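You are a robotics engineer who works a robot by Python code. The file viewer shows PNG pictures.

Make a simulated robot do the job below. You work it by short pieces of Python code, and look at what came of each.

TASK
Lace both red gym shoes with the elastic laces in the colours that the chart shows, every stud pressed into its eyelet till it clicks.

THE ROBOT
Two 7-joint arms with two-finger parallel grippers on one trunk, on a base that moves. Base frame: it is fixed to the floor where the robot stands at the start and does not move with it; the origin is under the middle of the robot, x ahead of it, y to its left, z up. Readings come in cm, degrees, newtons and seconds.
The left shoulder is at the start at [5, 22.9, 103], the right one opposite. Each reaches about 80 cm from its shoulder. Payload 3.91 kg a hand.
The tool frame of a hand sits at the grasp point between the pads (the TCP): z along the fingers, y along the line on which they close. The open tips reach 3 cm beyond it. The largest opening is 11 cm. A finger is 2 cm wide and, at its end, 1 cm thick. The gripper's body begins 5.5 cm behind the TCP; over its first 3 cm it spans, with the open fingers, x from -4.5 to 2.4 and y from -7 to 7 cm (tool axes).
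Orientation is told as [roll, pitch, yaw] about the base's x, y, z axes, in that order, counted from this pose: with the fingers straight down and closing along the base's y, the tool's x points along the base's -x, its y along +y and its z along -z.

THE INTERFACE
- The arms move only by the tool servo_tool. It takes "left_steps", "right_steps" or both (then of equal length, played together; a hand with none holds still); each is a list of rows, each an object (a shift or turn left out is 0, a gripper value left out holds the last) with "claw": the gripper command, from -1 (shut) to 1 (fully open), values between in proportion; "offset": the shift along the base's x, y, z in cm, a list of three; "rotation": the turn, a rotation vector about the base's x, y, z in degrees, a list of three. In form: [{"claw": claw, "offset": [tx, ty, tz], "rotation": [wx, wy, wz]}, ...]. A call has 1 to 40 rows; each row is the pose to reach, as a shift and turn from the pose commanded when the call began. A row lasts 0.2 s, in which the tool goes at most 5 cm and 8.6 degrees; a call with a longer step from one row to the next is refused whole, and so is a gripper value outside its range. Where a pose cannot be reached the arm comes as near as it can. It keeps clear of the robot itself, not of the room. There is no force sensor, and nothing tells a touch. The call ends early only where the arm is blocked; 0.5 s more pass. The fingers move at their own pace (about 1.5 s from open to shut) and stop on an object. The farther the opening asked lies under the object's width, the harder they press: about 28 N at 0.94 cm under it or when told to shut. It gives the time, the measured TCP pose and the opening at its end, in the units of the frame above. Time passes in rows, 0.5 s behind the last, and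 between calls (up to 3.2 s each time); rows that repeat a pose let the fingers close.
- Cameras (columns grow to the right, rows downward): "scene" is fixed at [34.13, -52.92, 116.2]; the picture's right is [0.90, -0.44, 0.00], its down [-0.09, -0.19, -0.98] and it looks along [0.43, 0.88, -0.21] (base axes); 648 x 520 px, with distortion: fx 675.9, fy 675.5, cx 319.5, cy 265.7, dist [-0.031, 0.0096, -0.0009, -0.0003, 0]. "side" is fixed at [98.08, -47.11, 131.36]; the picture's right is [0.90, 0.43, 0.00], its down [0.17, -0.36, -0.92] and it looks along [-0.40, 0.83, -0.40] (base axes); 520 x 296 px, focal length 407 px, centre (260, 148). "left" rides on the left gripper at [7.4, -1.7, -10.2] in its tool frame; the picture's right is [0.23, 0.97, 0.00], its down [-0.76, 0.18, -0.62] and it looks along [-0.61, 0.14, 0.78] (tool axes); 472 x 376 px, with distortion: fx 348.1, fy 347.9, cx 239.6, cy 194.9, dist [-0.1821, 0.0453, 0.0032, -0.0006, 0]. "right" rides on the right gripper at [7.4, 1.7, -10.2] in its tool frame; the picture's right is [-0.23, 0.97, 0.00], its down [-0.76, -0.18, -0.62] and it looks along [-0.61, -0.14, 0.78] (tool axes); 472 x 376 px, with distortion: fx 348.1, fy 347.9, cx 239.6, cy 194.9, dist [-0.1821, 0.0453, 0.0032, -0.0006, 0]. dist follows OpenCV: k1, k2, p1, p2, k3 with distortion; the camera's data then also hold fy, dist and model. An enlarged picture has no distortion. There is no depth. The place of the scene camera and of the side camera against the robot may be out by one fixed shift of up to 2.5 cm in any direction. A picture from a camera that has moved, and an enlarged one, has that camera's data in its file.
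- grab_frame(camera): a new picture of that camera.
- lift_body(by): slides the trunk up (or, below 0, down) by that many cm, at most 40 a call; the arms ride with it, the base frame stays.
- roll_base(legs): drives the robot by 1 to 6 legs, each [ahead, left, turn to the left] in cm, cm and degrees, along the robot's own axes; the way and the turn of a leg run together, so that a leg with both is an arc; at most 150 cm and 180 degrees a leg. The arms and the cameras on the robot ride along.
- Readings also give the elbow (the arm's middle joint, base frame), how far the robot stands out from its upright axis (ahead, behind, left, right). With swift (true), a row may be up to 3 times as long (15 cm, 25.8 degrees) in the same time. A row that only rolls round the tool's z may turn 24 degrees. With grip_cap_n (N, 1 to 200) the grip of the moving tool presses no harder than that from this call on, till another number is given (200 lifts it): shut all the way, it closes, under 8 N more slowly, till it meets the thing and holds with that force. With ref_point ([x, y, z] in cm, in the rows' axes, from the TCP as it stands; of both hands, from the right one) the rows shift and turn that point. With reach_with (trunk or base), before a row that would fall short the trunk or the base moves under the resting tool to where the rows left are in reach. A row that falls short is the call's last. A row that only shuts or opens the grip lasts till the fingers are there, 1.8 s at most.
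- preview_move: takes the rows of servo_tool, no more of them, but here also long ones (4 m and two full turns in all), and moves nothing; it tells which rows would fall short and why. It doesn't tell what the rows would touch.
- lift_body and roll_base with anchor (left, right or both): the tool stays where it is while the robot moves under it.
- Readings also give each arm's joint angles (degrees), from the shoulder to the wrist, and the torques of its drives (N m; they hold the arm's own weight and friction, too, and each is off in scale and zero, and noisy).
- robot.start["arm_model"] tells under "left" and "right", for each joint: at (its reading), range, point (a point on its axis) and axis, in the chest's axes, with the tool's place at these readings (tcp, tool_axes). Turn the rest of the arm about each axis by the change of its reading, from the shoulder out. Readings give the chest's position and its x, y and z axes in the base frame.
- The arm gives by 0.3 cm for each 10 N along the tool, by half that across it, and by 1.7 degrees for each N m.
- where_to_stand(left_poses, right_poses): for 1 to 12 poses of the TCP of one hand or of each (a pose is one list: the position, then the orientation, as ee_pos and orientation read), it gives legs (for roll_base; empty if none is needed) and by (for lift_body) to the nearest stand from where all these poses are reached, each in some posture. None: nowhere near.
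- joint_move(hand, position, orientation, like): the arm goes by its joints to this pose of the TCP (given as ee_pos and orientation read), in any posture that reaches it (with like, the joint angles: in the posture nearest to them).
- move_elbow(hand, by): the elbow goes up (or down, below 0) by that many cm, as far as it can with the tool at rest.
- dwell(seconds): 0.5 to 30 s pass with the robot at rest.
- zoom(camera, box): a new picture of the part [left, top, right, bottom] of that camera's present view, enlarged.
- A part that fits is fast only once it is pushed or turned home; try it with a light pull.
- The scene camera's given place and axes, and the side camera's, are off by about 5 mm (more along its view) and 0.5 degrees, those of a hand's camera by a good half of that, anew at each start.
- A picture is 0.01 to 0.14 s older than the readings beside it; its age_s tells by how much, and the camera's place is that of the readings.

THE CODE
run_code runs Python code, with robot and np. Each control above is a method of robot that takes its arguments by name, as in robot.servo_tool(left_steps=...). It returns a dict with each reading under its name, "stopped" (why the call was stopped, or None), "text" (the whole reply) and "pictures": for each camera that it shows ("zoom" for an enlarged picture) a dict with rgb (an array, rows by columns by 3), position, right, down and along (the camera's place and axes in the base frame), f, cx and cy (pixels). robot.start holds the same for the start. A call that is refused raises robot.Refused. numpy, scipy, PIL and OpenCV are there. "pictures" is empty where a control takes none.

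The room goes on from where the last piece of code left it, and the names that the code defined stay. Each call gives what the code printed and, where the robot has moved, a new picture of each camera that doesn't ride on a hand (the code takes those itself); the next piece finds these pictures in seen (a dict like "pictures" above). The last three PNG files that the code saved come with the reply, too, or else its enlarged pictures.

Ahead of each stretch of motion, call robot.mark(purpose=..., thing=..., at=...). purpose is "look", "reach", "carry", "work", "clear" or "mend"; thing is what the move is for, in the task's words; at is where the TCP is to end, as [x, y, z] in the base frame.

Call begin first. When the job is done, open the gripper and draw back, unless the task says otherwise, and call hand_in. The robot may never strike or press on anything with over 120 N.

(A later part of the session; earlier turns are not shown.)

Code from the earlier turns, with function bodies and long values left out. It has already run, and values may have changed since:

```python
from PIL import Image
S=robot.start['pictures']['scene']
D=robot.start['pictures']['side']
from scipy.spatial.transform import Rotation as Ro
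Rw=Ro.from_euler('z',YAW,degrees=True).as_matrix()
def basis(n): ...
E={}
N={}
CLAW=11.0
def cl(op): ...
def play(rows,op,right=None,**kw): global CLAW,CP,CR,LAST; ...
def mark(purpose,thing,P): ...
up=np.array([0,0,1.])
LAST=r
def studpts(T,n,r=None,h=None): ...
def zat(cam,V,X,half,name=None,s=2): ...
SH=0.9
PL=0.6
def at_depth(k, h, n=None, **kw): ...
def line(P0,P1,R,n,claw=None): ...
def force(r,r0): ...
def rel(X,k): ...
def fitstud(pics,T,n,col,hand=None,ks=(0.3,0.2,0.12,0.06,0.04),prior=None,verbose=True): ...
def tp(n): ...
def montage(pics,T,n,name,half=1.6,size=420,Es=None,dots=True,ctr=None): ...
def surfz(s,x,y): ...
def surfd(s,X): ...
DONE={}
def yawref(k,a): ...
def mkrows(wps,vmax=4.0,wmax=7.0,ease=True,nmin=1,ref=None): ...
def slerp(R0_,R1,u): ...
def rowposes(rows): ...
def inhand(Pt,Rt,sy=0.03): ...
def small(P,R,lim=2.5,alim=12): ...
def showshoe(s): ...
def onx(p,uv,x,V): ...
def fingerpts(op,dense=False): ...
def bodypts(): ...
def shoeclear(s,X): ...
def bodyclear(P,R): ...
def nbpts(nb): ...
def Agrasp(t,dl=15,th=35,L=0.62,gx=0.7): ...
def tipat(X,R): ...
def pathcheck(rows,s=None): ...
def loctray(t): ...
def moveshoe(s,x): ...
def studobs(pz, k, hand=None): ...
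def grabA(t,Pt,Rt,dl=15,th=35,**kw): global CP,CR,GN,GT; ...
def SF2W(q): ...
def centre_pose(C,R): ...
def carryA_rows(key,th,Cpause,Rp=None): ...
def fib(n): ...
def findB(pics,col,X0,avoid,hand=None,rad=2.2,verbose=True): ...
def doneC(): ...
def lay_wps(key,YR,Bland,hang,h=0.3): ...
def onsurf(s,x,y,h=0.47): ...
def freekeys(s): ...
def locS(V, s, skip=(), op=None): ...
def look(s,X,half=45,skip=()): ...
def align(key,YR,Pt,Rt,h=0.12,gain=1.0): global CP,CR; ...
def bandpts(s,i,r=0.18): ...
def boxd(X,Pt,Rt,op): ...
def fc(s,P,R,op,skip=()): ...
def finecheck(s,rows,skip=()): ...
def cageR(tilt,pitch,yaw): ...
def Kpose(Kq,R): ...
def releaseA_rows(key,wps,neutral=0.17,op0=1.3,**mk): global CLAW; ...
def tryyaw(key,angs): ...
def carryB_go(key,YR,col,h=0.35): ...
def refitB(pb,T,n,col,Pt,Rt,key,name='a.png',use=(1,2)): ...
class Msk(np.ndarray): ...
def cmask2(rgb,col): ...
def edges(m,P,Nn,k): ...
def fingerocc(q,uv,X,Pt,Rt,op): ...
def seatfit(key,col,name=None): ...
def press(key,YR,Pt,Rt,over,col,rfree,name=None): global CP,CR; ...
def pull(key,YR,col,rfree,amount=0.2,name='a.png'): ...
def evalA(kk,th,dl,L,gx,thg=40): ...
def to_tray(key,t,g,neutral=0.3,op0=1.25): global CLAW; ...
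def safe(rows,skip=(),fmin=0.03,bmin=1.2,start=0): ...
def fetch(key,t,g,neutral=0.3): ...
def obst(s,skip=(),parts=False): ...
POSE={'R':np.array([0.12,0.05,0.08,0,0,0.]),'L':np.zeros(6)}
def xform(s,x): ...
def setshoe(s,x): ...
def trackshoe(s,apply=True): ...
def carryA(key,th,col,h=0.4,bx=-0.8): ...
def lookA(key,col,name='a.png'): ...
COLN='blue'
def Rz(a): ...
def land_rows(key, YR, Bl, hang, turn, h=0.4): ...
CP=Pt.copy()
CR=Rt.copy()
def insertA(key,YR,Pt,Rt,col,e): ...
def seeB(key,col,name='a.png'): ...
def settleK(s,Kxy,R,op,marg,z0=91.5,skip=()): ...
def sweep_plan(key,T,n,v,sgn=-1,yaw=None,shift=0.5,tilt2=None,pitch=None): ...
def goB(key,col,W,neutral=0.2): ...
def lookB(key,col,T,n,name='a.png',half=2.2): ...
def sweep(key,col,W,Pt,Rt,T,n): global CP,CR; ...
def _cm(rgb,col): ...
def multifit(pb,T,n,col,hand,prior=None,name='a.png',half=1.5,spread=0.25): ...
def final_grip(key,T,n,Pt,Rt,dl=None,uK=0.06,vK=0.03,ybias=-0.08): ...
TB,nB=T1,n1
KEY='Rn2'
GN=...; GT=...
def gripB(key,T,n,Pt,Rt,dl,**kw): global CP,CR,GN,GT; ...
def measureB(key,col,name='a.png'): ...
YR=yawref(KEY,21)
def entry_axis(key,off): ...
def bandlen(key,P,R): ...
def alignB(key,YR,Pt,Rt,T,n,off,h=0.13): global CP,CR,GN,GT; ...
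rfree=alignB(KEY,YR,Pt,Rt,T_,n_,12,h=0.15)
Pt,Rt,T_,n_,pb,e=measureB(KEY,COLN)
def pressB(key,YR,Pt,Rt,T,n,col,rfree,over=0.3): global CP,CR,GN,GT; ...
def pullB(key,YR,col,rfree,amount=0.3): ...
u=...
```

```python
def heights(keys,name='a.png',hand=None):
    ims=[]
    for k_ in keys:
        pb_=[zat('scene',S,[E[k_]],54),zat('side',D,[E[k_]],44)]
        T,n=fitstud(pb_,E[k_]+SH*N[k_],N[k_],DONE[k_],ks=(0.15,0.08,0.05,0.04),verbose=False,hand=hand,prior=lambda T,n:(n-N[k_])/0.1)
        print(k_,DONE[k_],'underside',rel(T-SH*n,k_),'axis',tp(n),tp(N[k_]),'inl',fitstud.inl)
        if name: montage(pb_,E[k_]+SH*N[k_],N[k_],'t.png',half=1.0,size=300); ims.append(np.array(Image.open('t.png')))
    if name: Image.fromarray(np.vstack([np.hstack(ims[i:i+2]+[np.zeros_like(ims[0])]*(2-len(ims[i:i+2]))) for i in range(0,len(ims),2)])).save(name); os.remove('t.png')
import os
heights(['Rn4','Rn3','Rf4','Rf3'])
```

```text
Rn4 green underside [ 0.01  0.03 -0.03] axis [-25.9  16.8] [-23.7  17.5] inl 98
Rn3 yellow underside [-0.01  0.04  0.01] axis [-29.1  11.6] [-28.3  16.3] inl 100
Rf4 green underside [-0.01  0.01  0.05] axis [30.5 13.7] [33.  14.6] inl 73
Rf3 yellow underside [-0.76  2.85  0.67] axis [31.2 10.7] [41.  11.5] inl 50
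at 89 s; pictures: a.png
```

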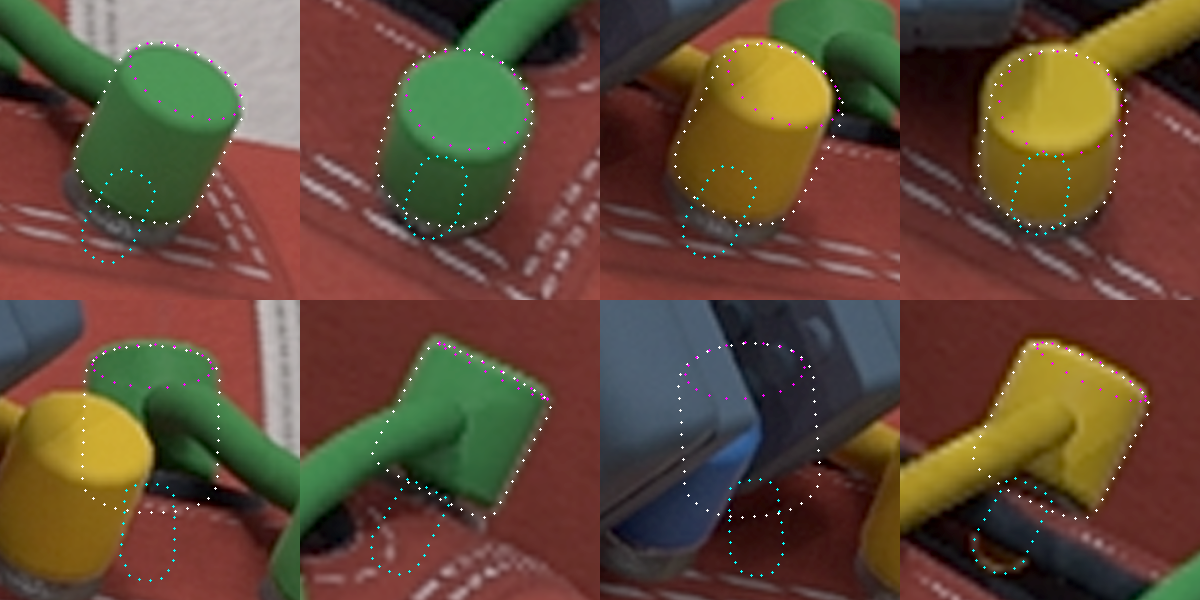

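```python
setshoe('R',[0.13,-0.06,0,-0.06,-0.04,-0.95])
Pe,Re=at_depth(KEY,-PL-0.5,roll_ref=YR); small(Pe,Re,1.0,1.5)
mark('work','blue lace: press its second stud home',Pe)
r=play(line(CP,Pe,Re,3),0.0); F=force(r,rfree); print(F,F@N[KEY])
trackshoe('R'); u,uh=seatfit(KEY,COLN,'a.png')
```

```text
t 89.9 rows 3 stop None | read-cmd [ 0.03 -0.47  0.34] [-0.44 -0.31 -0.1 ] open 0.72 q [79.1, 83.4, -94.5, 109.7, -73.2, 48.9, -48.0] elbow [48.06, 66.96, 114.62]
[ 1.94  1.56 -8.15] -7.1649537387893885
shoe R [ 0.09 -0.1   0.01 -0.03 -0.09 -0.52] n [4, 3] maxres 1.7
loc Rf3 Rn4 Rf4 ex [-0.05 -0.05 -0.18] sd [0.04 0.03 0.09] maxres 1.1 true-cmd [ 0.06 -0.32  0.47] [-0.5  -0.37 -0.24]
  underside: outline [0.01 0.01 0.06] inl 58 by hand [0.02 0.03 0.07]
at 90 s; pictures: scene, side, a.png
```

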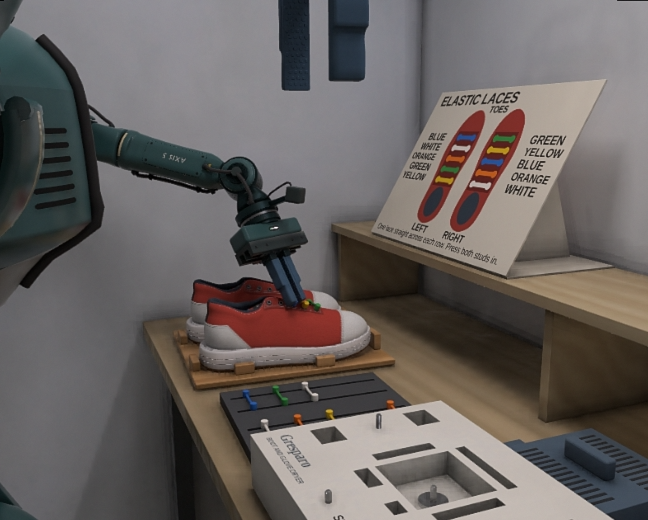

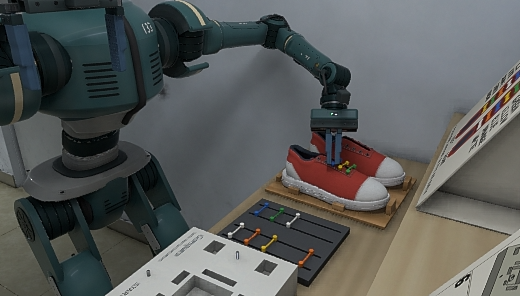

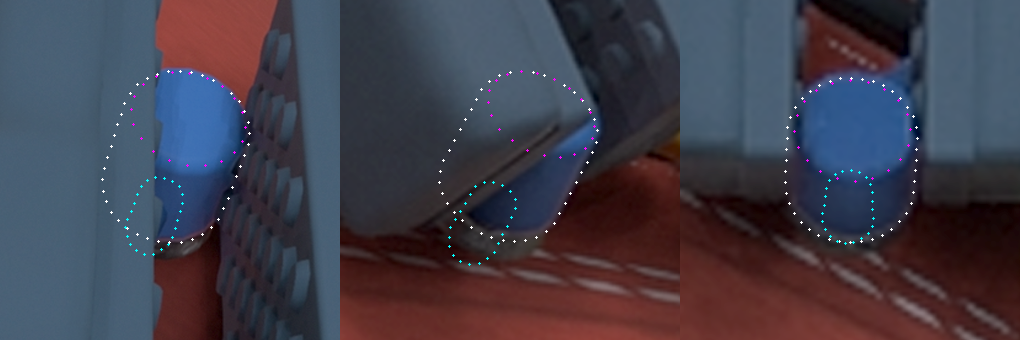

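```python
DONE[KEY]=COLN
for th,dl,gx in [(44,18,0.78),(47,22,0.78),(50,25,0.78),(44,22,0.8)]: evalA('Rf1',th,dl,0.62,gx)
DONE['Rf1']='x'
for th,dl,gx in [(44,18,0.78),(47,22,0.78),(50,25,0.78),(44,22,0.8)]: evalA('Rf0',th,dl,0.62,gx)
del DONE['Rf1']
```

```text
Rf1 th 44 dl 18 gx 0.78 [0.38, 0.64, 0.28, 1.0] 0.28 {'R': 6.7, 'L': 1.9, 'Rbox': 6.0, 'Lbox': 0.4, 'wall': 11.4, 'shelf': 9.2, 'dryer': 99.0} [37.6 27.7]
Rf1 th 47 dl 22 gx 0.78 [0.36, 0.69, 0.29, 1.03] 0.29 {'R': 6.8, 'L': 2.2, 'Rbox': 6.3, 'Lbox': 0.8, 'wall': 12.4, 'shelf': 8.0, 'dryer': 99.0} [34.3 30.8]
Rf1 th 50 dl 25 gx 0.78 [0.35, 0.74, 0.31, 1.05] 0.31 {'R': 6.8, 'L': 2.2, 'Rbox': 6.4, 'Lbox': 1.0, 'wall': 13.2, 'shelf': 7.0, 'dryer': 99.0} [32.1 33.5]
Rf1 th 44 dl 22 gx 0.8 [0.37, 0.66, 0.24, 0.99] 0.24 {'R': 6.9, 'L': 2.4, 'Rbox': 6.3, 'Lbox': 1.0, 'wall': 12.6, 'shelf': 8.2, 'dryer': 99.0} [33.9 29.5]
Rf0 th 44 dl 18 gx 0.78 [0.36, 0.6, 0.19, 2.37] 0.19 {'R': 6.7, 'L': 1.6, 'Rbox': 6.1, 'Lbox': 0.0, 'wall': 11.1, 'shelf': 10.5, 'dryer': 99.0} [38.1 29.9]
Rf0 th 47 dl 22 gx 0.78 [0.35, 0.65, 0.2, 2.35] 0.2 {'R': 6.9, 'L': 1.9, 'Rbox': 6.3, 'Lbox': 0.4, 'wall': 12.2, 'shelf': 9.3, 'dryer': 99.0} [34.8 32.8]
Rf0 th 50 dl 25 gx 0.78 [0.34, 0.71, 0.23, 2.34] 0.23 {'R': 6.9, 'L': 1.9, 'Rbox': 6.4, 'Lbox': 0.6, 'wall': 13.0, 'shelf': 8.3, 'dryer': 99.0} [32.4 35.5]
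Rf0 th 44 dl 22 gx 0.8 [0.35, 0.62, 0.15, 2.32] 0.15 {'R': 7.0, 'L': 2.1, 'Rbox': 6.4, 'Lbox': 0.6, 'wall': 12.3, 'shelf': 9.6, 'dryer': 99.0} [34.4 31.5]
at 90 s; pictures: none, as the robot has not moved
```

```python
G=dict(dl=24,th=44,L=0.62,gx=0.78)
Pt,Rt=fetch('Rn2','t24f',G,-0.52)
heights(['Rn2','Rn3'],'c.png')
r=grabA('t24f',Pt,Rt,**G)
```

```text
18 rows; least clearance finger-shoe, finger-studs, body-shoe, room [0.15 0.22 3.4  3.6 ] every row is in reach
t 94.2 rows 18 stop None | read-cmd [-0.05 -0.05 -0.03] [-0.3   0.23  0.16] open 1.85 q [81.4, 5.4, -105.9, 52.6, -84.5, 95.4, 4.4] elbow [67.49, 33.62, 110.56]
['t24f', 't24n', 't22n']
loc: ex [-0.09  0.09 -0.05  0.02 -0.05  0.07] maxres 1.5 true-cmd [ 0.01 -0.07 -0.1 ] [-0.3   0.16 -0.05]
shoe R [ 0.1  -0.09  0.01 -0.05 -0.08 -0.37] n [5, 0] maxres 2.4
Rn2 blue underside [ 0.8   0.93 -1.01] axis [-31.5  14.7] [-33.9  15.1] inl 56
Rn3 yellow underside [ 0.2   0.23 -0.2 ] axis [-29.   15.8] [-28.4  16.2] inl 53
t 95.4 rows 4 stop None | read-cmd [-0.1  -0.11 -0.02] [0.29 0.11 0.26] open 0.75 q [80.3, 4.6, -106.5, 51.1, -85.1, 94.7, 4.1] elbow [67.69, 33.21, 110.21]
in hand [0.52 0.01 2.42] [-0.41  0.   -0.91] plan [ 0.53 -0.    2.43] [-0.41  0.   -0.91] inl 21
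at 95 s; pictures: scene, side, b.png, c.png, a.png
```

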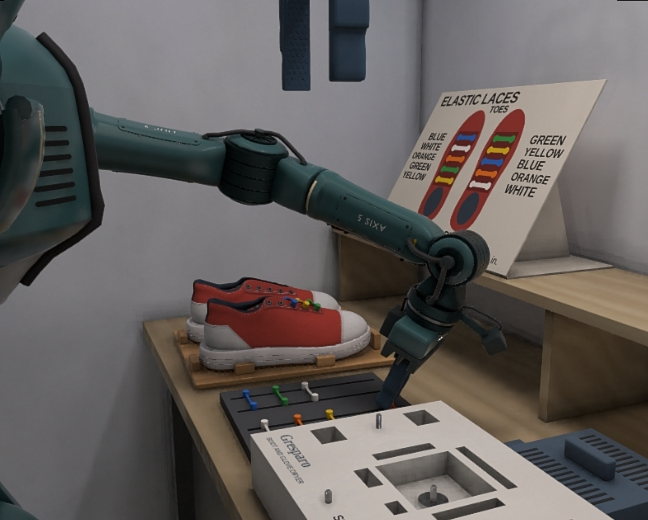

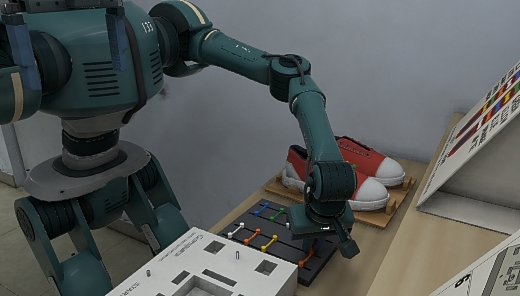

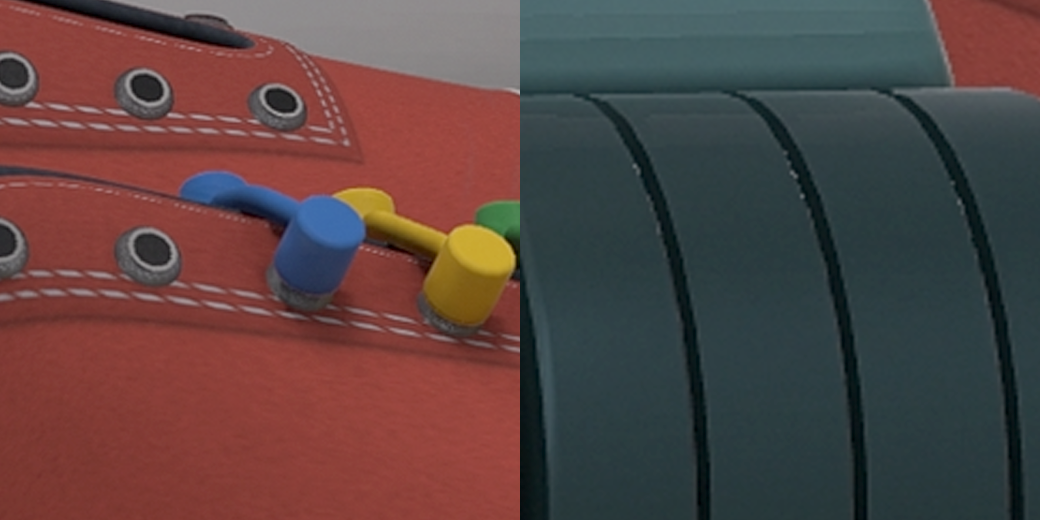

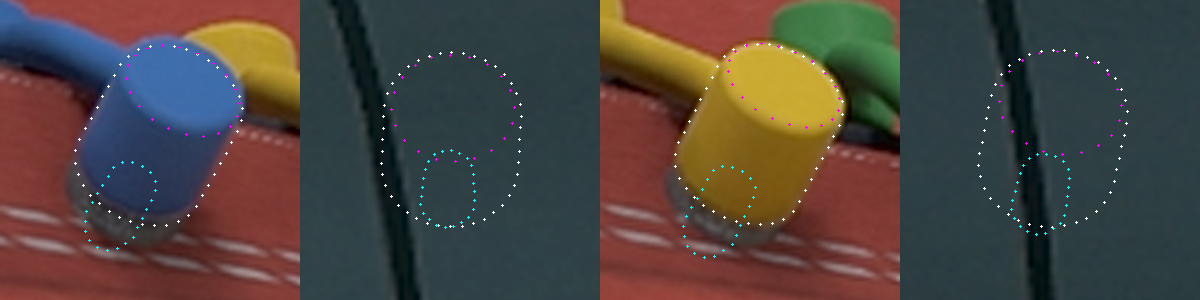

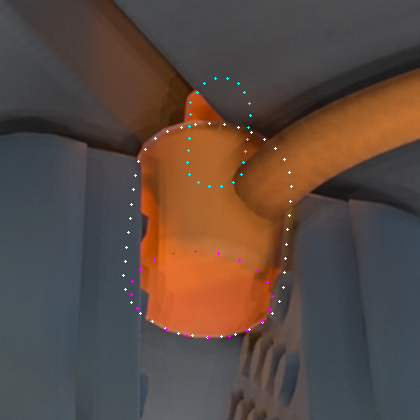

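```python
def Ry_s(a): return Rw@Ro.from_euler('y',a,degrees=True).as_matrix()@Rw.T
def carry_to_hang(key,th,col,dx=0.4,turn=0,pit=-12,above=0.7,hang=None):
    s=key[0]; YR=yawref(key,th); Ph,Rh=at_depth(key,0.35,roll_ref=YR); ref=GT-0.45*GN; C0=CP+CR@ref
    R4=Rz(turn)@Ry_s(pit)@Rh
    q=Rw.T@E[s+'n'+key[2]]; Bl=onsurf(s,q[0]+dx,q[1]+1.0)
    C4=Bl+Rw@([0.15,1.42,3.1] if hang is None else hang)+[0,0,above]; ztop=max(C4[2]+0.9,95.0 if s=='L' else 0)
    Rb_=slerp(CR,R4,0.25); Rc=slerp(CR,R4,0.8 if s=='R' else 0.6)
    C2=np.array([0.6*C0[0]+0.4*C4[0],max(C0[1]+2,0.5*(C0[1]+35.5)-1),89.5+(1 if s=='L' else 0)]); C3=np.array([0.1*C0[0]+0.9*C4[0],37.5 if s=='R' else 41,ztop])
    wps=[(CP+2.5*up,CR,None),(centre_pose(C2,Rb_),Rb_,None),(centre_pose(C3,Rc),Rc,None)]
    if s=='L': C35=C4+Rw@[0,-3.5,1.0]; R35=slerp(CR,R4,0.95); wps.append((centre_pose(C35,R35),R35,None))
    wps+=[(centre_pose(C4,R4),R4,None)]
    rows,op=mkrows(wps,vmax=3.0,ref=ref); safe(rows)
    mark('carry',col+' lace',at_depth(key,-PL,roll_ref=YR)[0]); play(rows,0.0)
    trackshoe(s); Xc=C4+Rw@[0,-1,-2.2]
    V,Pt,Rt,pb,hand=look(s,Xc,95)
    T,n,v=findB(pb,col,Xc-[0,0,1],doneC()+[Pt+Rt@ref],hand,rad=1.6); hg=(T-0.45*n)-(Pt+Rt@ref); print('hang',Rw.T@hg)
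    montage(pb,T,n,'a.png',half=3,size=400,ctr=Xc)
    return YR,Pt,Rt,hg,n,pb
KEY='Rf1'; COLN='orange'
YR,Pt,Rt,hang,nH,pb=carry_to_hang(KEY,45,COLN)
heights(['Rn2','Rn3'],None)
```

```text
12 rows; least clearance finger-shoe, finger-studs, body-shoe, room [1.13 3.72 6.2  3.7 ] every row is in reach
t 98.4 rows 12 stop None | read-cmd [-0.04 -0.41 -0.  ] [ 0.3   0.   -0.03] open 0.75 q [80.0, 70.5, -86.0, 83.5, -56.9, 92.0, -48.2] elbow [54.37, 63.74, 113.87]
shoe R [ 0.09 -0.09  0.   -0.09 -0.05 -0.28] n [5, 5] maxres 2.5
loc Rf1 Rn2 Rf2 Rn3 Rf3 Rn4 Rf4 ex [-0.02  0.02 -0.1 ] sd [0.03 0.04 0.04] maxres 1.6 true-cmd [ 0.05 -0.22  0.09] [ 0.32 -0.09 -0.01]
B centre [69.51 50.54 90.33] axis [ 0.09 -0.99  0.13] yaw(top to toe) 5 elev 7 band [-0.02  0.13  0.99] inl [155, 137, 80] over surf [1.33]
hang [ 0.2  -1.49 -3.13]
Rn2 blue underside [0.01 0.02 0.05] axis [-32.1  14.3] [-33.9  15.2] inl 95
Rn3 yellow underside [0.01 0.01 0.01] axis [-28.4  16.8] [-28.3  16.2] inl 94
at 99 s; pictures: scene, side, a.png
```

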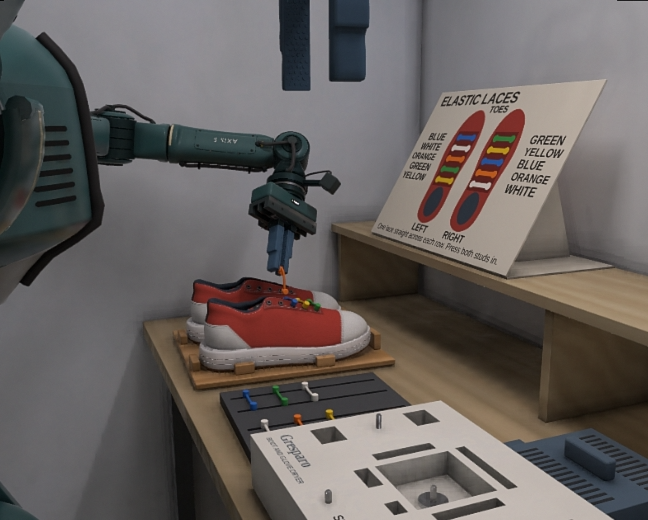

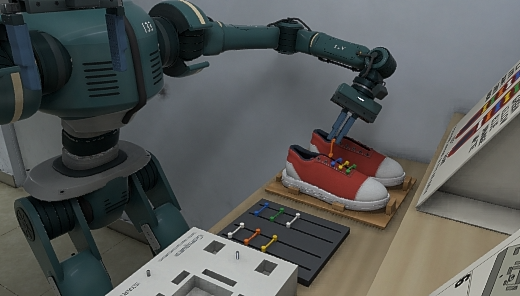

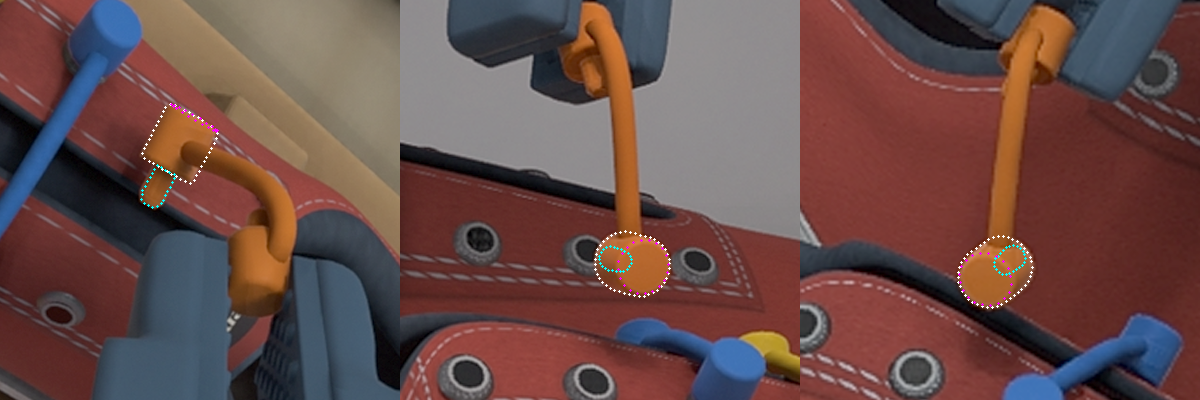

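```python
def land(key,YR,Pt,Rt,hang,nH,col,yaw=-12,dx=0.35,dy=1.0,h=0.35):
    global CP,CR
    s=key[0]; CP=CP+0.5*(Pt-CP); m=Rw.T@nH; turn=yaw-np.degrees(np.arctan2(m[0],-m[1])); turn=turn if abs(turn)>4 else 0
    q=Rw.T@E[s+'n'+key[2]]; Bl=onsurf(s,q[0]+dx,q[1]+dy)
    Ph,Rh=at_depth(key,h,roll_ref=YR); ref=GT-0.45*GN; Ch=Ph+Rh@ref
    R4=Rz(turn)@CR; C4=Bl-Rz(turn)@hang; w4=(centre_pose(C4,R4),R4,None)
    rows,op=mkrows([(w4[0]+[0,0,0.4],R4,None),w4] if abs(turn)>7 else [w4],vmax=0.7,ref=ref,nmin=2)
    a=C4-Bl; b=Ch-Bl
    for u,w in ((0.14,0.05),(0.32,0.2),(0.52,0.42),(0.72,0.68),(0.89,0.9),(1.0,1.0)):
        d=(1-u)*a/np.linalg.norm(a)+u*b/np.linalg.norm(b); d/=np.linalg.norm(d)
        L=(1-u)*np.linalg.norm(a)+u*np.linalg.norm(b)-1.6*u*(1-u)
        R=slerp(R4,Rh,w); P=centre_pose(Bl+L*d,R); rows+=line(P,P,R,1,claw=0)
    print('turn',round(turn),'reach at hover',np.linalg.norm(b).round(2),'pin over surface',min(surfd(s,P+R@(GT-1.5*GN))[0] for P,R in rowposes(rows)).round(2)); safe(rows)
    play(rows,0.0)
    Pt,Rt,e,pb=lookA(key,col)
    hand=(Pt,Rt,LAST['left_opening']); Xc=(E[key]+E[s+'n'+key[2]])/2+[0,0,1]
    T,n,v=findB(pb,col,Xc,doneC()+[Pt+Rt@(GT-0.45*GN)],hand)
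    return Pt,Rt,e,T,n,v
Pt,Rt,e,TB,nB,vB=land(KEY,YR,Pt,Rt,hang,nH,COLN)
```

```text
turn -17 reach at hover 4.1 pin over surface 0.54
10 rows; least clearance finger-shoe, finger-studs, body-shoe, room [1.62 0.57 2.9  7.4 ] every row is in reach
t 101.1 rows 10 stop None | read-cmd [-0.12 -0.05 -0.09] [0.44 0.05 0.06] open 0.75 q [78.9, 63.3, -94.0, 67.2, -53.5, 99.6, -53.8] elbow [57.24, 61.78, 112.07]
shoe R [ 0.09 -0.09  0.   -0.11 -0.05 -0.23] n [5, 5] maxres 2.5
loc Rf0 Rf2 Rf3 Rf4 ex [ 0.09 -0.   -0.12] sd [0.03 0.03 0.05] maxres 1.6 true-cmd [-0.04  0.06 -0.04] [ 0.54 -0.06  0.22]
tip rel [-0.03  0.1   0.36]
B centre [69.8  51.03 89.44] axis [ 0.57 -0.58  0.57] yaw(top to toe) 44 elev 35 band [0.43 0.81 0.4 ] inl [124, 123, 86] over surf [0.51]
at 101 s; pictures: scene, side, a.png
```

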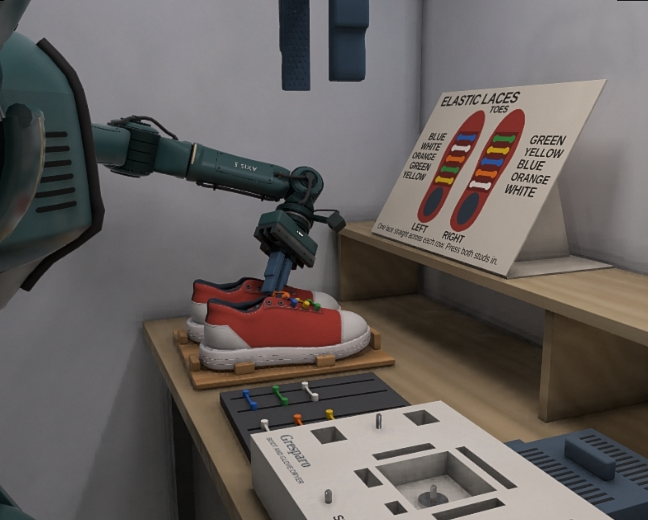

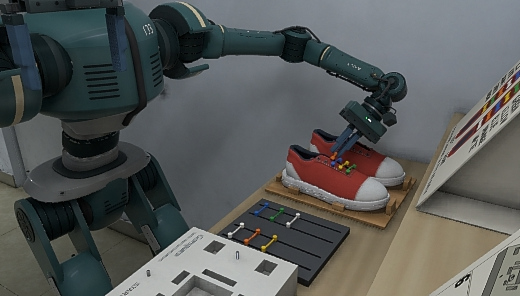

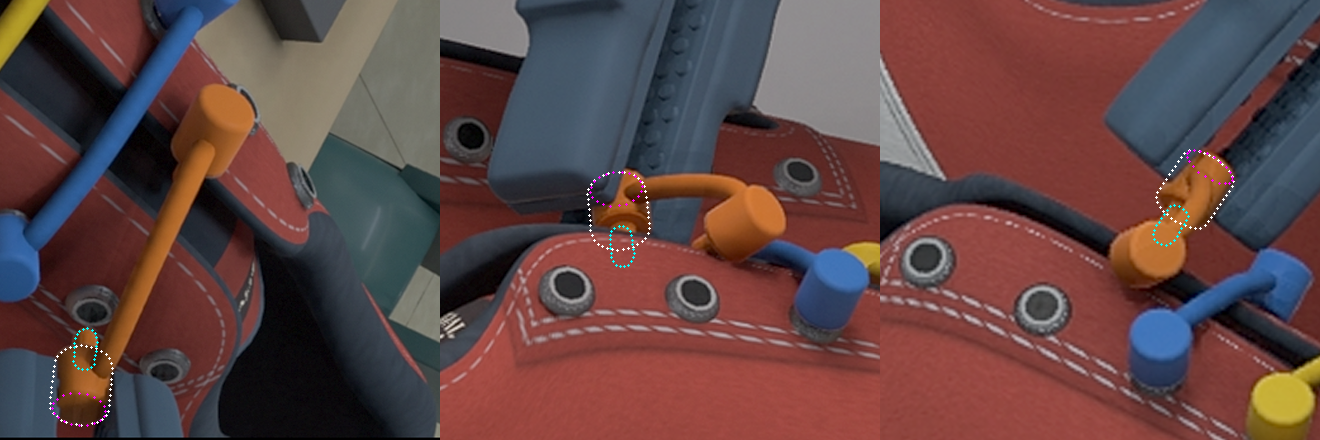

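```python
u,uh=insertA(KEY,YR,Pt,Rt,COLN,e)
TB,nB,vB,pb=seeB(KEY,COLN)
```

```text
t 101.6 rows 1 stop None | read-cmd [ 0.02 -0.12 -0.02] [-0.28 -0.02  0.06] open 0.75 q [78.5, 63.2, -93.7, 67.1, -52.8, 99.4, -54.2] elbow [57.14, 61.63, 112.21]
loc Rf2 Rf3 Rf4 ex [ 0.05 -0.05 -0.06] sd [0.03 0.04 0.08] maxres 0.4 true-cmd [ 0.07 -0.01  0.05] [-0.48 -0.18  0.07]
tip rel [ 0.08 -0.07  0.17]
t 102.8 rows 5 stop None | read-cmd [-0.01  0.08  0.07] [ 0.29  0.19 -0.02] open 0.75 q [78.0, 63.1, -93.8, 68.5, -53.2, 98.3, -53.0] elbow [57.11, 61.49, 111.99]
  press force [-2.89 -4.35 -3.01] -5.9
loc Rn1 Rn2 Rf2 Rf3 Rf4 ex [ 0.11 -0.06 -0.19] sd [0.03 0.03 0.04] maxres 1.8 true-cmd [0.12 0.23 0.25] [0.32 0.17 0.13]
  underside: outline [ 0.01  0.01 -0.02] inl 32 by hand [ 0.03 -0.04  0.02]
t 104.7 rows 2 stop None | read-cmd [-0.15 -0.2  -0.18] [ 0.36  0.34 -0.17] open 0.75 q [78.1, 63.2, -93.7, 68.4, -53.3, 98.7, -53.2] elbow [56.96, 61.31, 111.87]
  pull force [0.08 1.12 4.51] 3.4
scene [('Rn0', [-0.09, -0.05]), ('Rn1', [-0.1, -0.05])]
side [('Rn0', [0.02, -0.07]), ('Rn1', [0.02, -0.07])]
loc Rn1 Rf2 Rf3 Rf4 ex [ 0.04 -0.1  -0.2 ] sd [0.03 0.03 0.05] maxres 1.4 true-cmd [-0.   -0.18 -0.04] [ 0.33  0.21 -0.08]
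  underside: outline [ 0.06 -0.09  0.1 ] inl 30 by hand [ 0.03 -0.06  0.04]
shoe R [ 0.05  0.07  0.02 -0.16 -0.01  0.01] n [5, 5] maxres 2.7
loc Rn1 Rn2 Rf2 Rf3 Rf4 ex [-0.01  0.06 -0.15] sd [0.03 0.03 0.04] maxres 1.7 true-cmd [-0.04 -0.01 -0.04] [ 0.36  0.22 -0.07]
B centre [70.04 50.89 89.3 ] axis [ 0.78 -0.61  0.13] yaw(top to toe) 52 elev 7 band [0.32 0.57 0.75] inl [139, 135, 85] over surf [0.52]
at 105 s; pictures: scene, side, b.png, a.png
```

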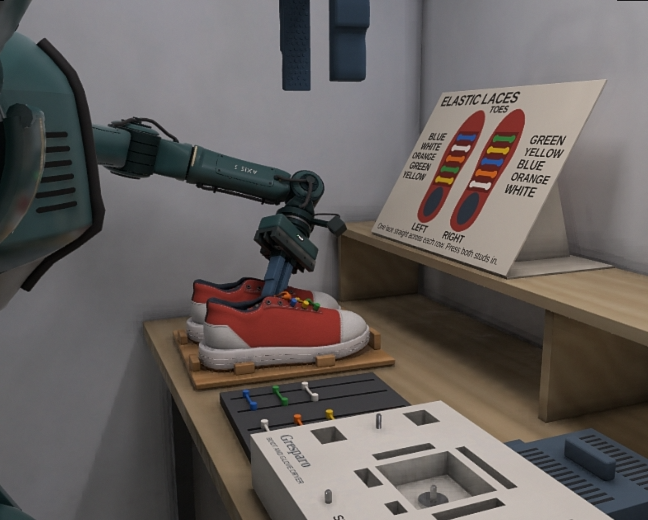

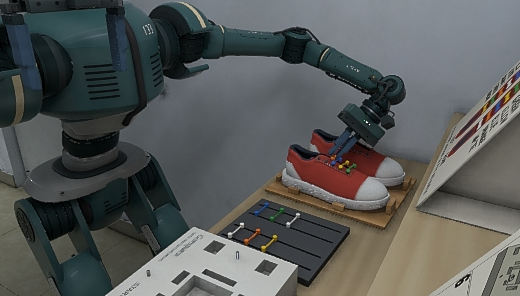

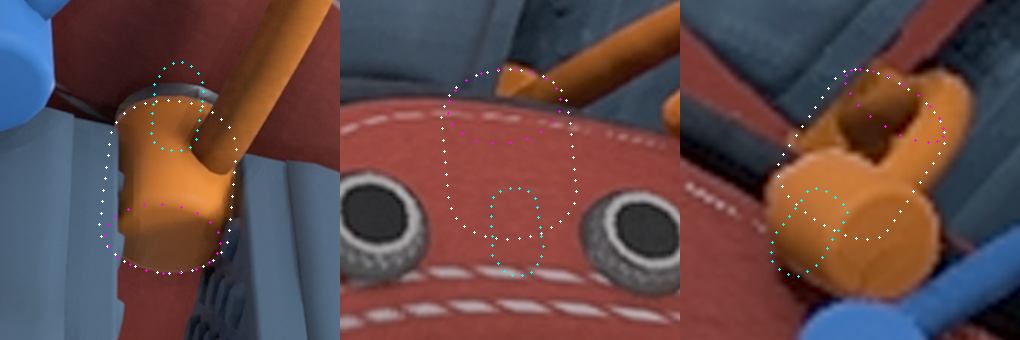

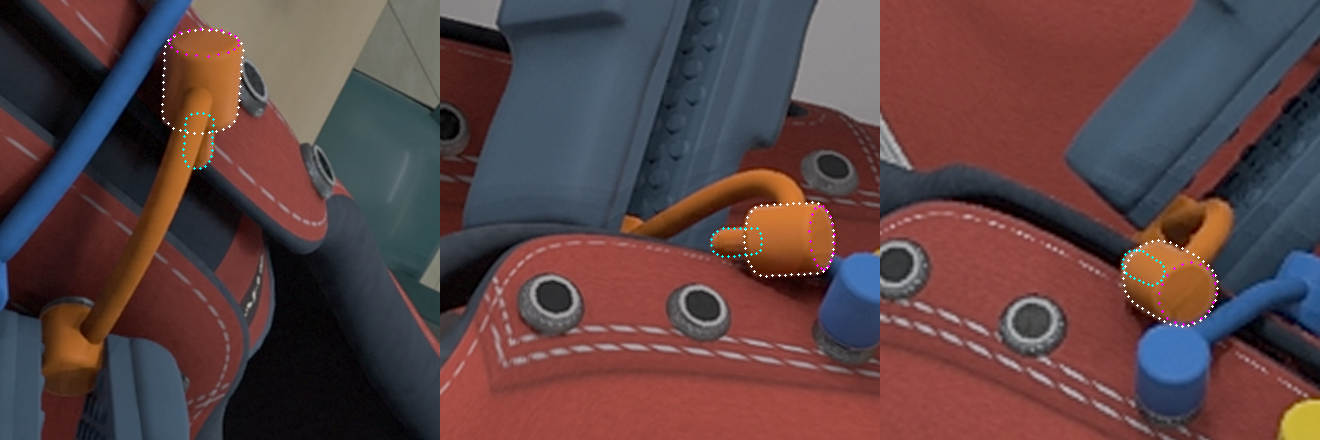

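```python
DONE[KEY]=COLN
def sweep_plan(key,T,n,v,sgn=-1,yaw=None,shift=0.4,tilt2=None,pitch=None,m1=0.2,yK=None,nmid=1):
    s=key[0]; C=Rw.T@(T-0.45*n); m=Rw.T@n; vv=Rw.T@v; rx=(Rw.T@E[s+'n'+key[2]])[0]
    byaw=np.degrees(np.arctan2(m[0],-m[1])); elev=np.degrees(np.arcsin(m[2]))
    yaw=float(np.clip(byaw,-15,0) if sgn<0 else np.clip(byaw,0,15)) if yaw is None else yaw
    xt=min(C[0],rx-shift) if sgn<0 else max(C[0],rx+shift)
    sz=lambda x:float(surfz(s,np.array(x),np.array(C[1])))
    pit=float(np.degrees(np.arctan((sz(xt-1.1)-sz(xt+1.1))/2.2)))-1 if pitch is None else pitch
    hx=studpts(T,n)@Rw
    xmax=max(hx[:,0].max()+0.05,C[0]+1.2*vv[0]+0.25); xmin=min(hx[:,0].min()-0.05,C[0]+1.2*vv[0]-0.25); op1=xmax-xmin+0.45; x1=(xmax+xmin)/2
    t2=float(np.clip(elev-22,-16,0)) if tilt2 is None else tilt2
    Ra=cageR(1,min(pit,14)-3,yaw/2); Rm=cageR(-1,min(pit,14)-2,yaw); Rc=cageR(t2,pit,yaw)
    yK=C[1]+0.40 if yK is None else yK; dx=-0.42*np.sin(np.radians(yaw)); out=[]
    L=[(x1,Ra,op1,(0.35,0.25,m1,m1))]+[(x1+(xt-x1)*u,Rm,op1+(1.25-op1)*u,(0.33,0.22,m1,m1)) for u in ([0.55] if nmid==1 else np.arange(1,nmid+1)/(nmid+1))]+[(xt,Rc,1.25,(0.3,0.2,0.15,0.15))]
    for x,R,op,marg in L:
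        z=settleK(s,(x+dx,yK),R,op,marg,skip=()); zB=C[2]+(sz(x)-sz(C[0]))-0.42*m[2]
        z=max(z,zB+0.03); out.append((Kpose([x+dx,yK,z],R),R,round(op,2))); print('  K',np.round([x+dx,yK,z],2),'over stud axis',round(z-zB,2),'op',round(op,2),fc(s,*out[-1]))
    print('  tilt',t2,'pitch',round(pit,1),'yaw',round(yaw,1))
    return out
W=sweep_plan(KEY,TB,nB,vB,yaw=-4,m1=0.12,nmid=3,yK=51.45)
P,R,op=W[0]; print('toe pad lower edge',Rw.T@(P+R@[-1,-op/2,3]),Rw.T@(P+R@[0,-op/2,3]),'B top z',(studpts(TB,nB))[:,2].max())
hx=studpts(TB,nB)@Rw; print(hx[hx[:,2]>89.55][:,0].max(),hx[hx[:,2]>89.55][:,1].min())
```

```text
K [70.07 51.45 89.45] over stud axis 0.21 op 1.75 [0.34, 0.72, 0.15, 0.4]
  K [69.61 51.45 89.59] over stud axis 0.2 op 1.62 [0.41, 0.76, 0.12, 0.39]
  K [69.16 51.45 89.66] over stud axis 0.12 op 1.5 [0.38, 0.83, 0.12, 0.39]
  K [68.7  51.45 89.71] over stud axis 0.03 op 1.37 [0.34, 0.78, 0.36, 0.56]
  K [68.25 51.45 89.81] over stud axis 0.03 op 1.25 [0.37, 0.4, 0.63, 0.95]
  tilt -14.519700705776792 pitch 12.2 yaw -4
toe pad lower edge [70.93 51.42 89.31] [70.9  50.42 89.34] B top z 89.79199304116095
70.58180018345077 50.37261925865891
at 105 s; pictures: none, as the robot has not moved
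```

```python
goB(KEY,COLN,W)
Pt,Rt,TB,nB,vB,pb=lookB(KEY,COLN,TB,nB,'b.png')
W=sweep_plan(KEY,TB,nB,vB,yaw=-4,m1=0.18,nmid=3,yK=51.4,tilt2=-10,shift=0.35)
```

```text
13 rows; least clearance finger-shoe, finger-studs, body-shoe, room [0.23 0.03 2.5  6.8 ] every row is in reach
Traceback (most recent call last):
  File "code94", line 2, in <module>
    goB(KEY,COLN,W)
    ~~~^^^^^^^^^^^^
  File "code78", line 28, in goB
    safe(rows,(key,)); mark('reach',col+' lace: its second stud',W[-1][0]); play(rows,op)
    ~~~~^^^^^^^^^^^^^
  File "code70", line 26, in safe
    assert txt.startswith('every row') and o[:,:2].min()>fmin and o[:,2:].min()>bmin
           ^^^^^^^^^^^^^^^^^^^^^^^^^^^^^^^^^^^^^^^^^^^^^^^^^^^^^^^^^^^^^^^^^^^^^^^^^
AssertionError
at 105 s; pictures: scene, side
```

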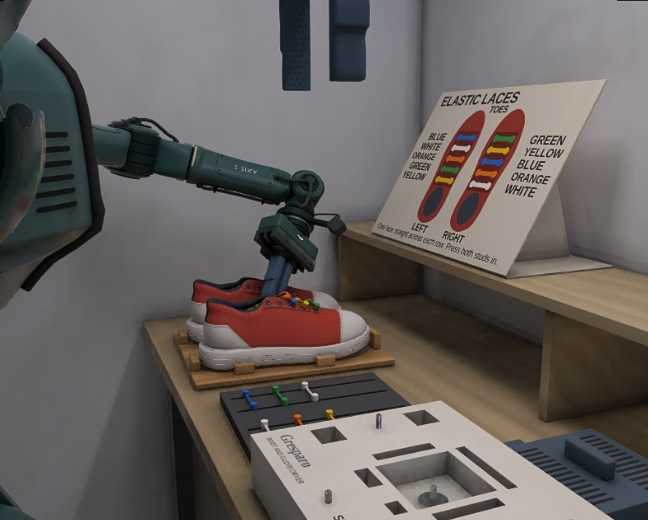

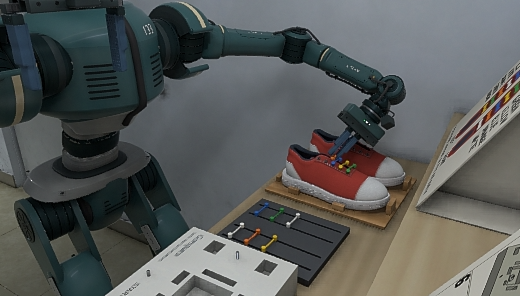

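```python
def releaseA_rows(key,wps,neutral=0.17,op0=1.3,**mk):
    global CLAW
    off=[round(float(x),3) for x in -neutral*N[key]]
    pre=[dict(offset=off,rotation=[0,0,0],claw=-1.0),dict(offset=off,rotation=[0,0,0],claw=cl(op0))]
    c0=CP.copy(); CP[:]=CP-neutral*N[key]; CLAW=op0
    d=0.7*N[key]-0.3*CR[:,2]; d/=np.linalg.norm(d)
    first=(CP+1.6*d,CR,op0+0.1)
    rows,op=mkrows([first]+wps,**mk); CP[:]=c0
    for r_ in rows: r_['offset']=[round(a+b,3) for a,b in zip(r_['offset'],off)]
    return pre+rows,op
setshoe('R',[0.09,-0.07,0,-0.1,-0.05,-0.23])
goB(KEY,COLN,W)
Pt,Rt,TB,nB,vB,pb=lookB(KEY,COLN,TB,nB,'b.png')
W=sweep_plan(KEY,TB,nB,vB,yaw=-4,m1=0.18,nmid=3,yK=51.4,tilt2=-10,shift=0.35)
```

```text
13 rows; least clearance finger-shoe, finger-studs, body-shoe, room [0.36 0.17 2.5  7.1 ] every row is in reach
t 108.2 rows 13 stop None | read-cmd [-0.03 -0.07 -0.04] [0.14 0.24 0.21] open 1.72 q [88.4, 62.8, -94.6, 99.4, -85.1, 90.9, -52.5] elbow [57.71, 61.7, 115.31]
shoe R [ 0.06  0.11  0.   -0.13 -0.04 -0.03] n [5, 5] maxres 2.9
loc Rn0 Rn1 Rn2 Rn3 Rn4 Rf4 ex [ 0.08  0.   -0.24] sd [0.03 0.03 0.04] maxres 2.4 true-cmd [-0.07  0.02 -0.  ] [0.13 0.   0.13]
B [70.02 50.9  89.27] yaw 50 elev 7 band [-0.26 -0.12  0.96] inl 136 in tool [-0.16 -0.41  4.08] [ 0.62 -0.75 -0.24]
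  K [70.04 51.4  89.47] over stud axis 0.25 op 1.75 [0.38, 0.76, 0.18, 0.44]
  K [69.61 51.4  89.63] over stud axis 0.27 op 1.63 [0.47, 0.82, 0.18, 0.46]
  K [69.17 51.4  89.7 ] over stud axis 0.2 op 1.5 [0.45, 0.89, 0.18, 0.45]
  K [68.74 51.4  89.67] over stud axis 0.03 op 1.38 [0.33, 0.76, 0.31, 0.52]
  K [68.3  51.4  89.76] over stud axis 0.03 op 1.25 [0.38, 0.51, 0.65, 0.9]
  tilt -10 pitch 12.2 yaw -4
at 108 s; pictures: scene, side, b.png
```

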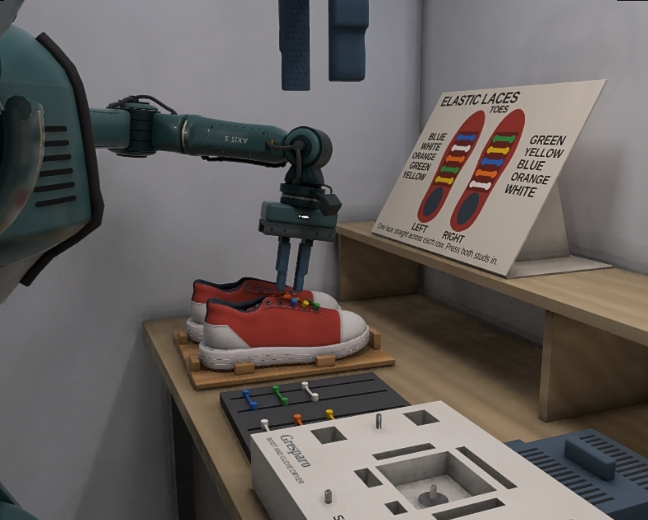

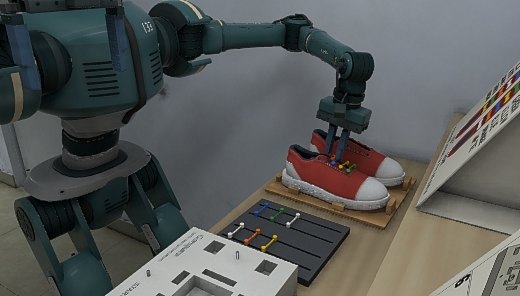

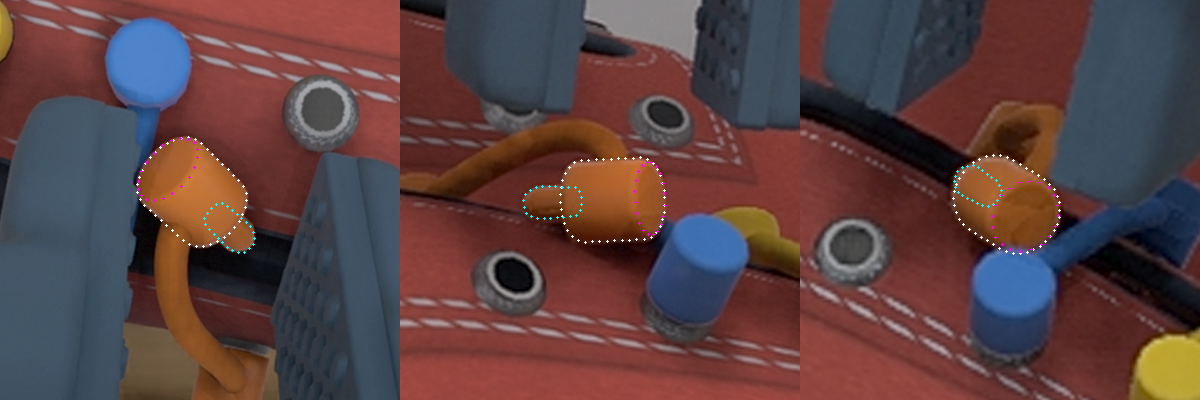

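```python
def widen(s,W,ops,sgn=-1):
    out=[]
    for (P,R,op),o2 in zip(W,ops):
        P2=P+R[:,1]*(o2-op)/2*(-sgn); out.append((P2,R,o2)); print('  ',o2,fc(s,P2,R,o2))
    return out
W2=widen('R',W,[1.95,1.9,1.8,1.6,1.35])
Pt,Rt,TB2,nB2,vB2,pb=sweep(KEY,COLN,W2,Pt,Rt,TB,nB)
hand=(Pt,Rt,LAST['left_opening'])
TB,nB,vB=findB(pb,COLN,Pt+Rt@[-0.5,0,2.9],doneC(),hand,rad=1.2); print('in tool',Rt.T@(TB-Pt),Rt.T@nB)
montage(pb,TB,nB,'a.png',half=1.6,size=400)
```

```text
1.95 [0.37, 0.76, 0.18, 0.44]
   1.9 [0.46, 0.86, 0.18, 0.46]
   1.8 [0.44, 0.88, 0.18, 0.45]
   1.6 [0.32, 0.75, 0.31, 0.52]
   1.35 [0.39, 0.51, 0.65, 0.9]
8 rows, least [0.3  0.51 0.16 0.43]
t 110.3 rows 8 stop None | read-cmd [ 0.22 -0.36  0.45] [-0.21 -0.48  0.01] open 1.5 q [89.0, 58.5, -96.9, 102.8, -90.7, 97.7, -47.9] elbow [59.36, 59.88, 115.03]
shoe R [-0.14  0.06  0.   -0.15 -0.   -0.41] n [5, 4] maxres 2.7
loc Rn0 Rn1 Rn2 Rn3 Rf3 Rn4 Rf4 ex [ 0.01 -0.07 -0.1 ] sd [0.03 0.03 0.03] maxres 2.6 true-cmd [ 0.38 -0.25  0.5 ] [-0.09 -0.74 -0.21]
B [68.43 51.14 89.86] yaw 87 elev 79 band [ 0.6  -0.79 -0.12] inl 10 in tool [-0.92  0.19  2.99] [-0.16  0.02 -0.99]
B centre [69.05 50.12 89.42] axis [ 0.81 -0.44  0.38] yaw(top to toe) 61 elev 22 band [-0.58 -0.72  0.38] inl [92, 64, 54] over surf [0.7]
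in tool [ 0.29 -0.92  3.29] [ 0.29 -0.74 -0.6 ]
at 111 s; pictures: scene, side, a.png
```

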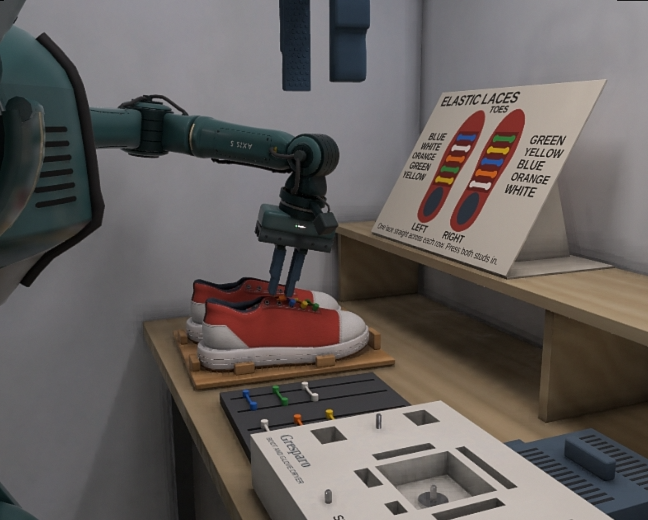

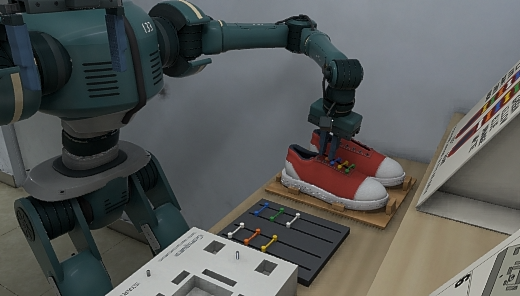

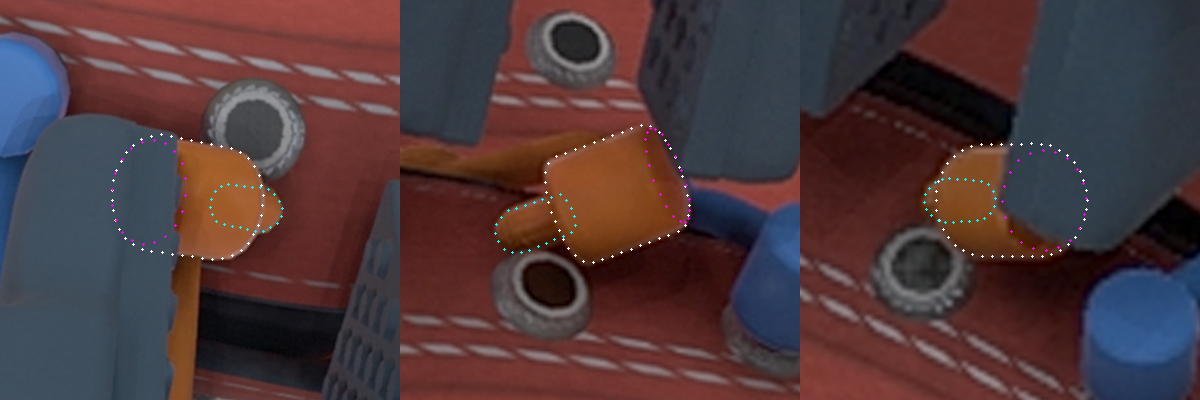

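```python
Pl=Pt+Rw@[0.25,0.1,1.3]
mark('mend','orange lace: lift off its free stud',Pl)
r=play(line(CP,Pl,CR,3,claw=1.9),1.9)
trackshoe('R')
Xc=SF2W([69.3,50.8,89.5])
V,Pt,Rt,pb,hand=look('R',Xc,70)
TB,nB,vB=findB(pb,COLN,Xc,doneC(),hand,rad=1.8); print('in tool',Rt.T@(TB-Pt),Rt.T@nB)
montage(pb,TB,nB,'a.png',half=2.4,size=440)
```

```text
t 111.6 rows 3 stop None | read-cmd [-0.16 -0.13 -0.01] [ 0.39  0.29 -0.05] open 1.88 q [90.3, 57.9, -96.2, 101.8, -89.2, 100.2, -48.3] elbow [59.39, 59.29, 115.5]
shoe R [-0.14  0.05  0.   -0.15 -0.02 -0.46] n [5, 5] maxres 2.8
loc Rn0 Rn1 Rn2 Rn3 Rf3 Rn4 Rf4 ex [-0.04  0.04 -0.12] sd [0.03 0.03 0.04] maxres 2.4 true-cmd [-0.05 -0.1   0.02] [ 0.38  0.21 -0.19]
B centre [69.03 50.18 89.53] axis [ 0.78 -0.39  0.48] yaw(top to toe) 63 elev 29 band [0.39 0.91 0.12] inl [155, 121, 68] over surf [0.75]
in tool [ 0.43 -1.    4.46] [ 0.23 -0.68 -0.7 ]
at 113 s; pictures: scene, side, a.png
```

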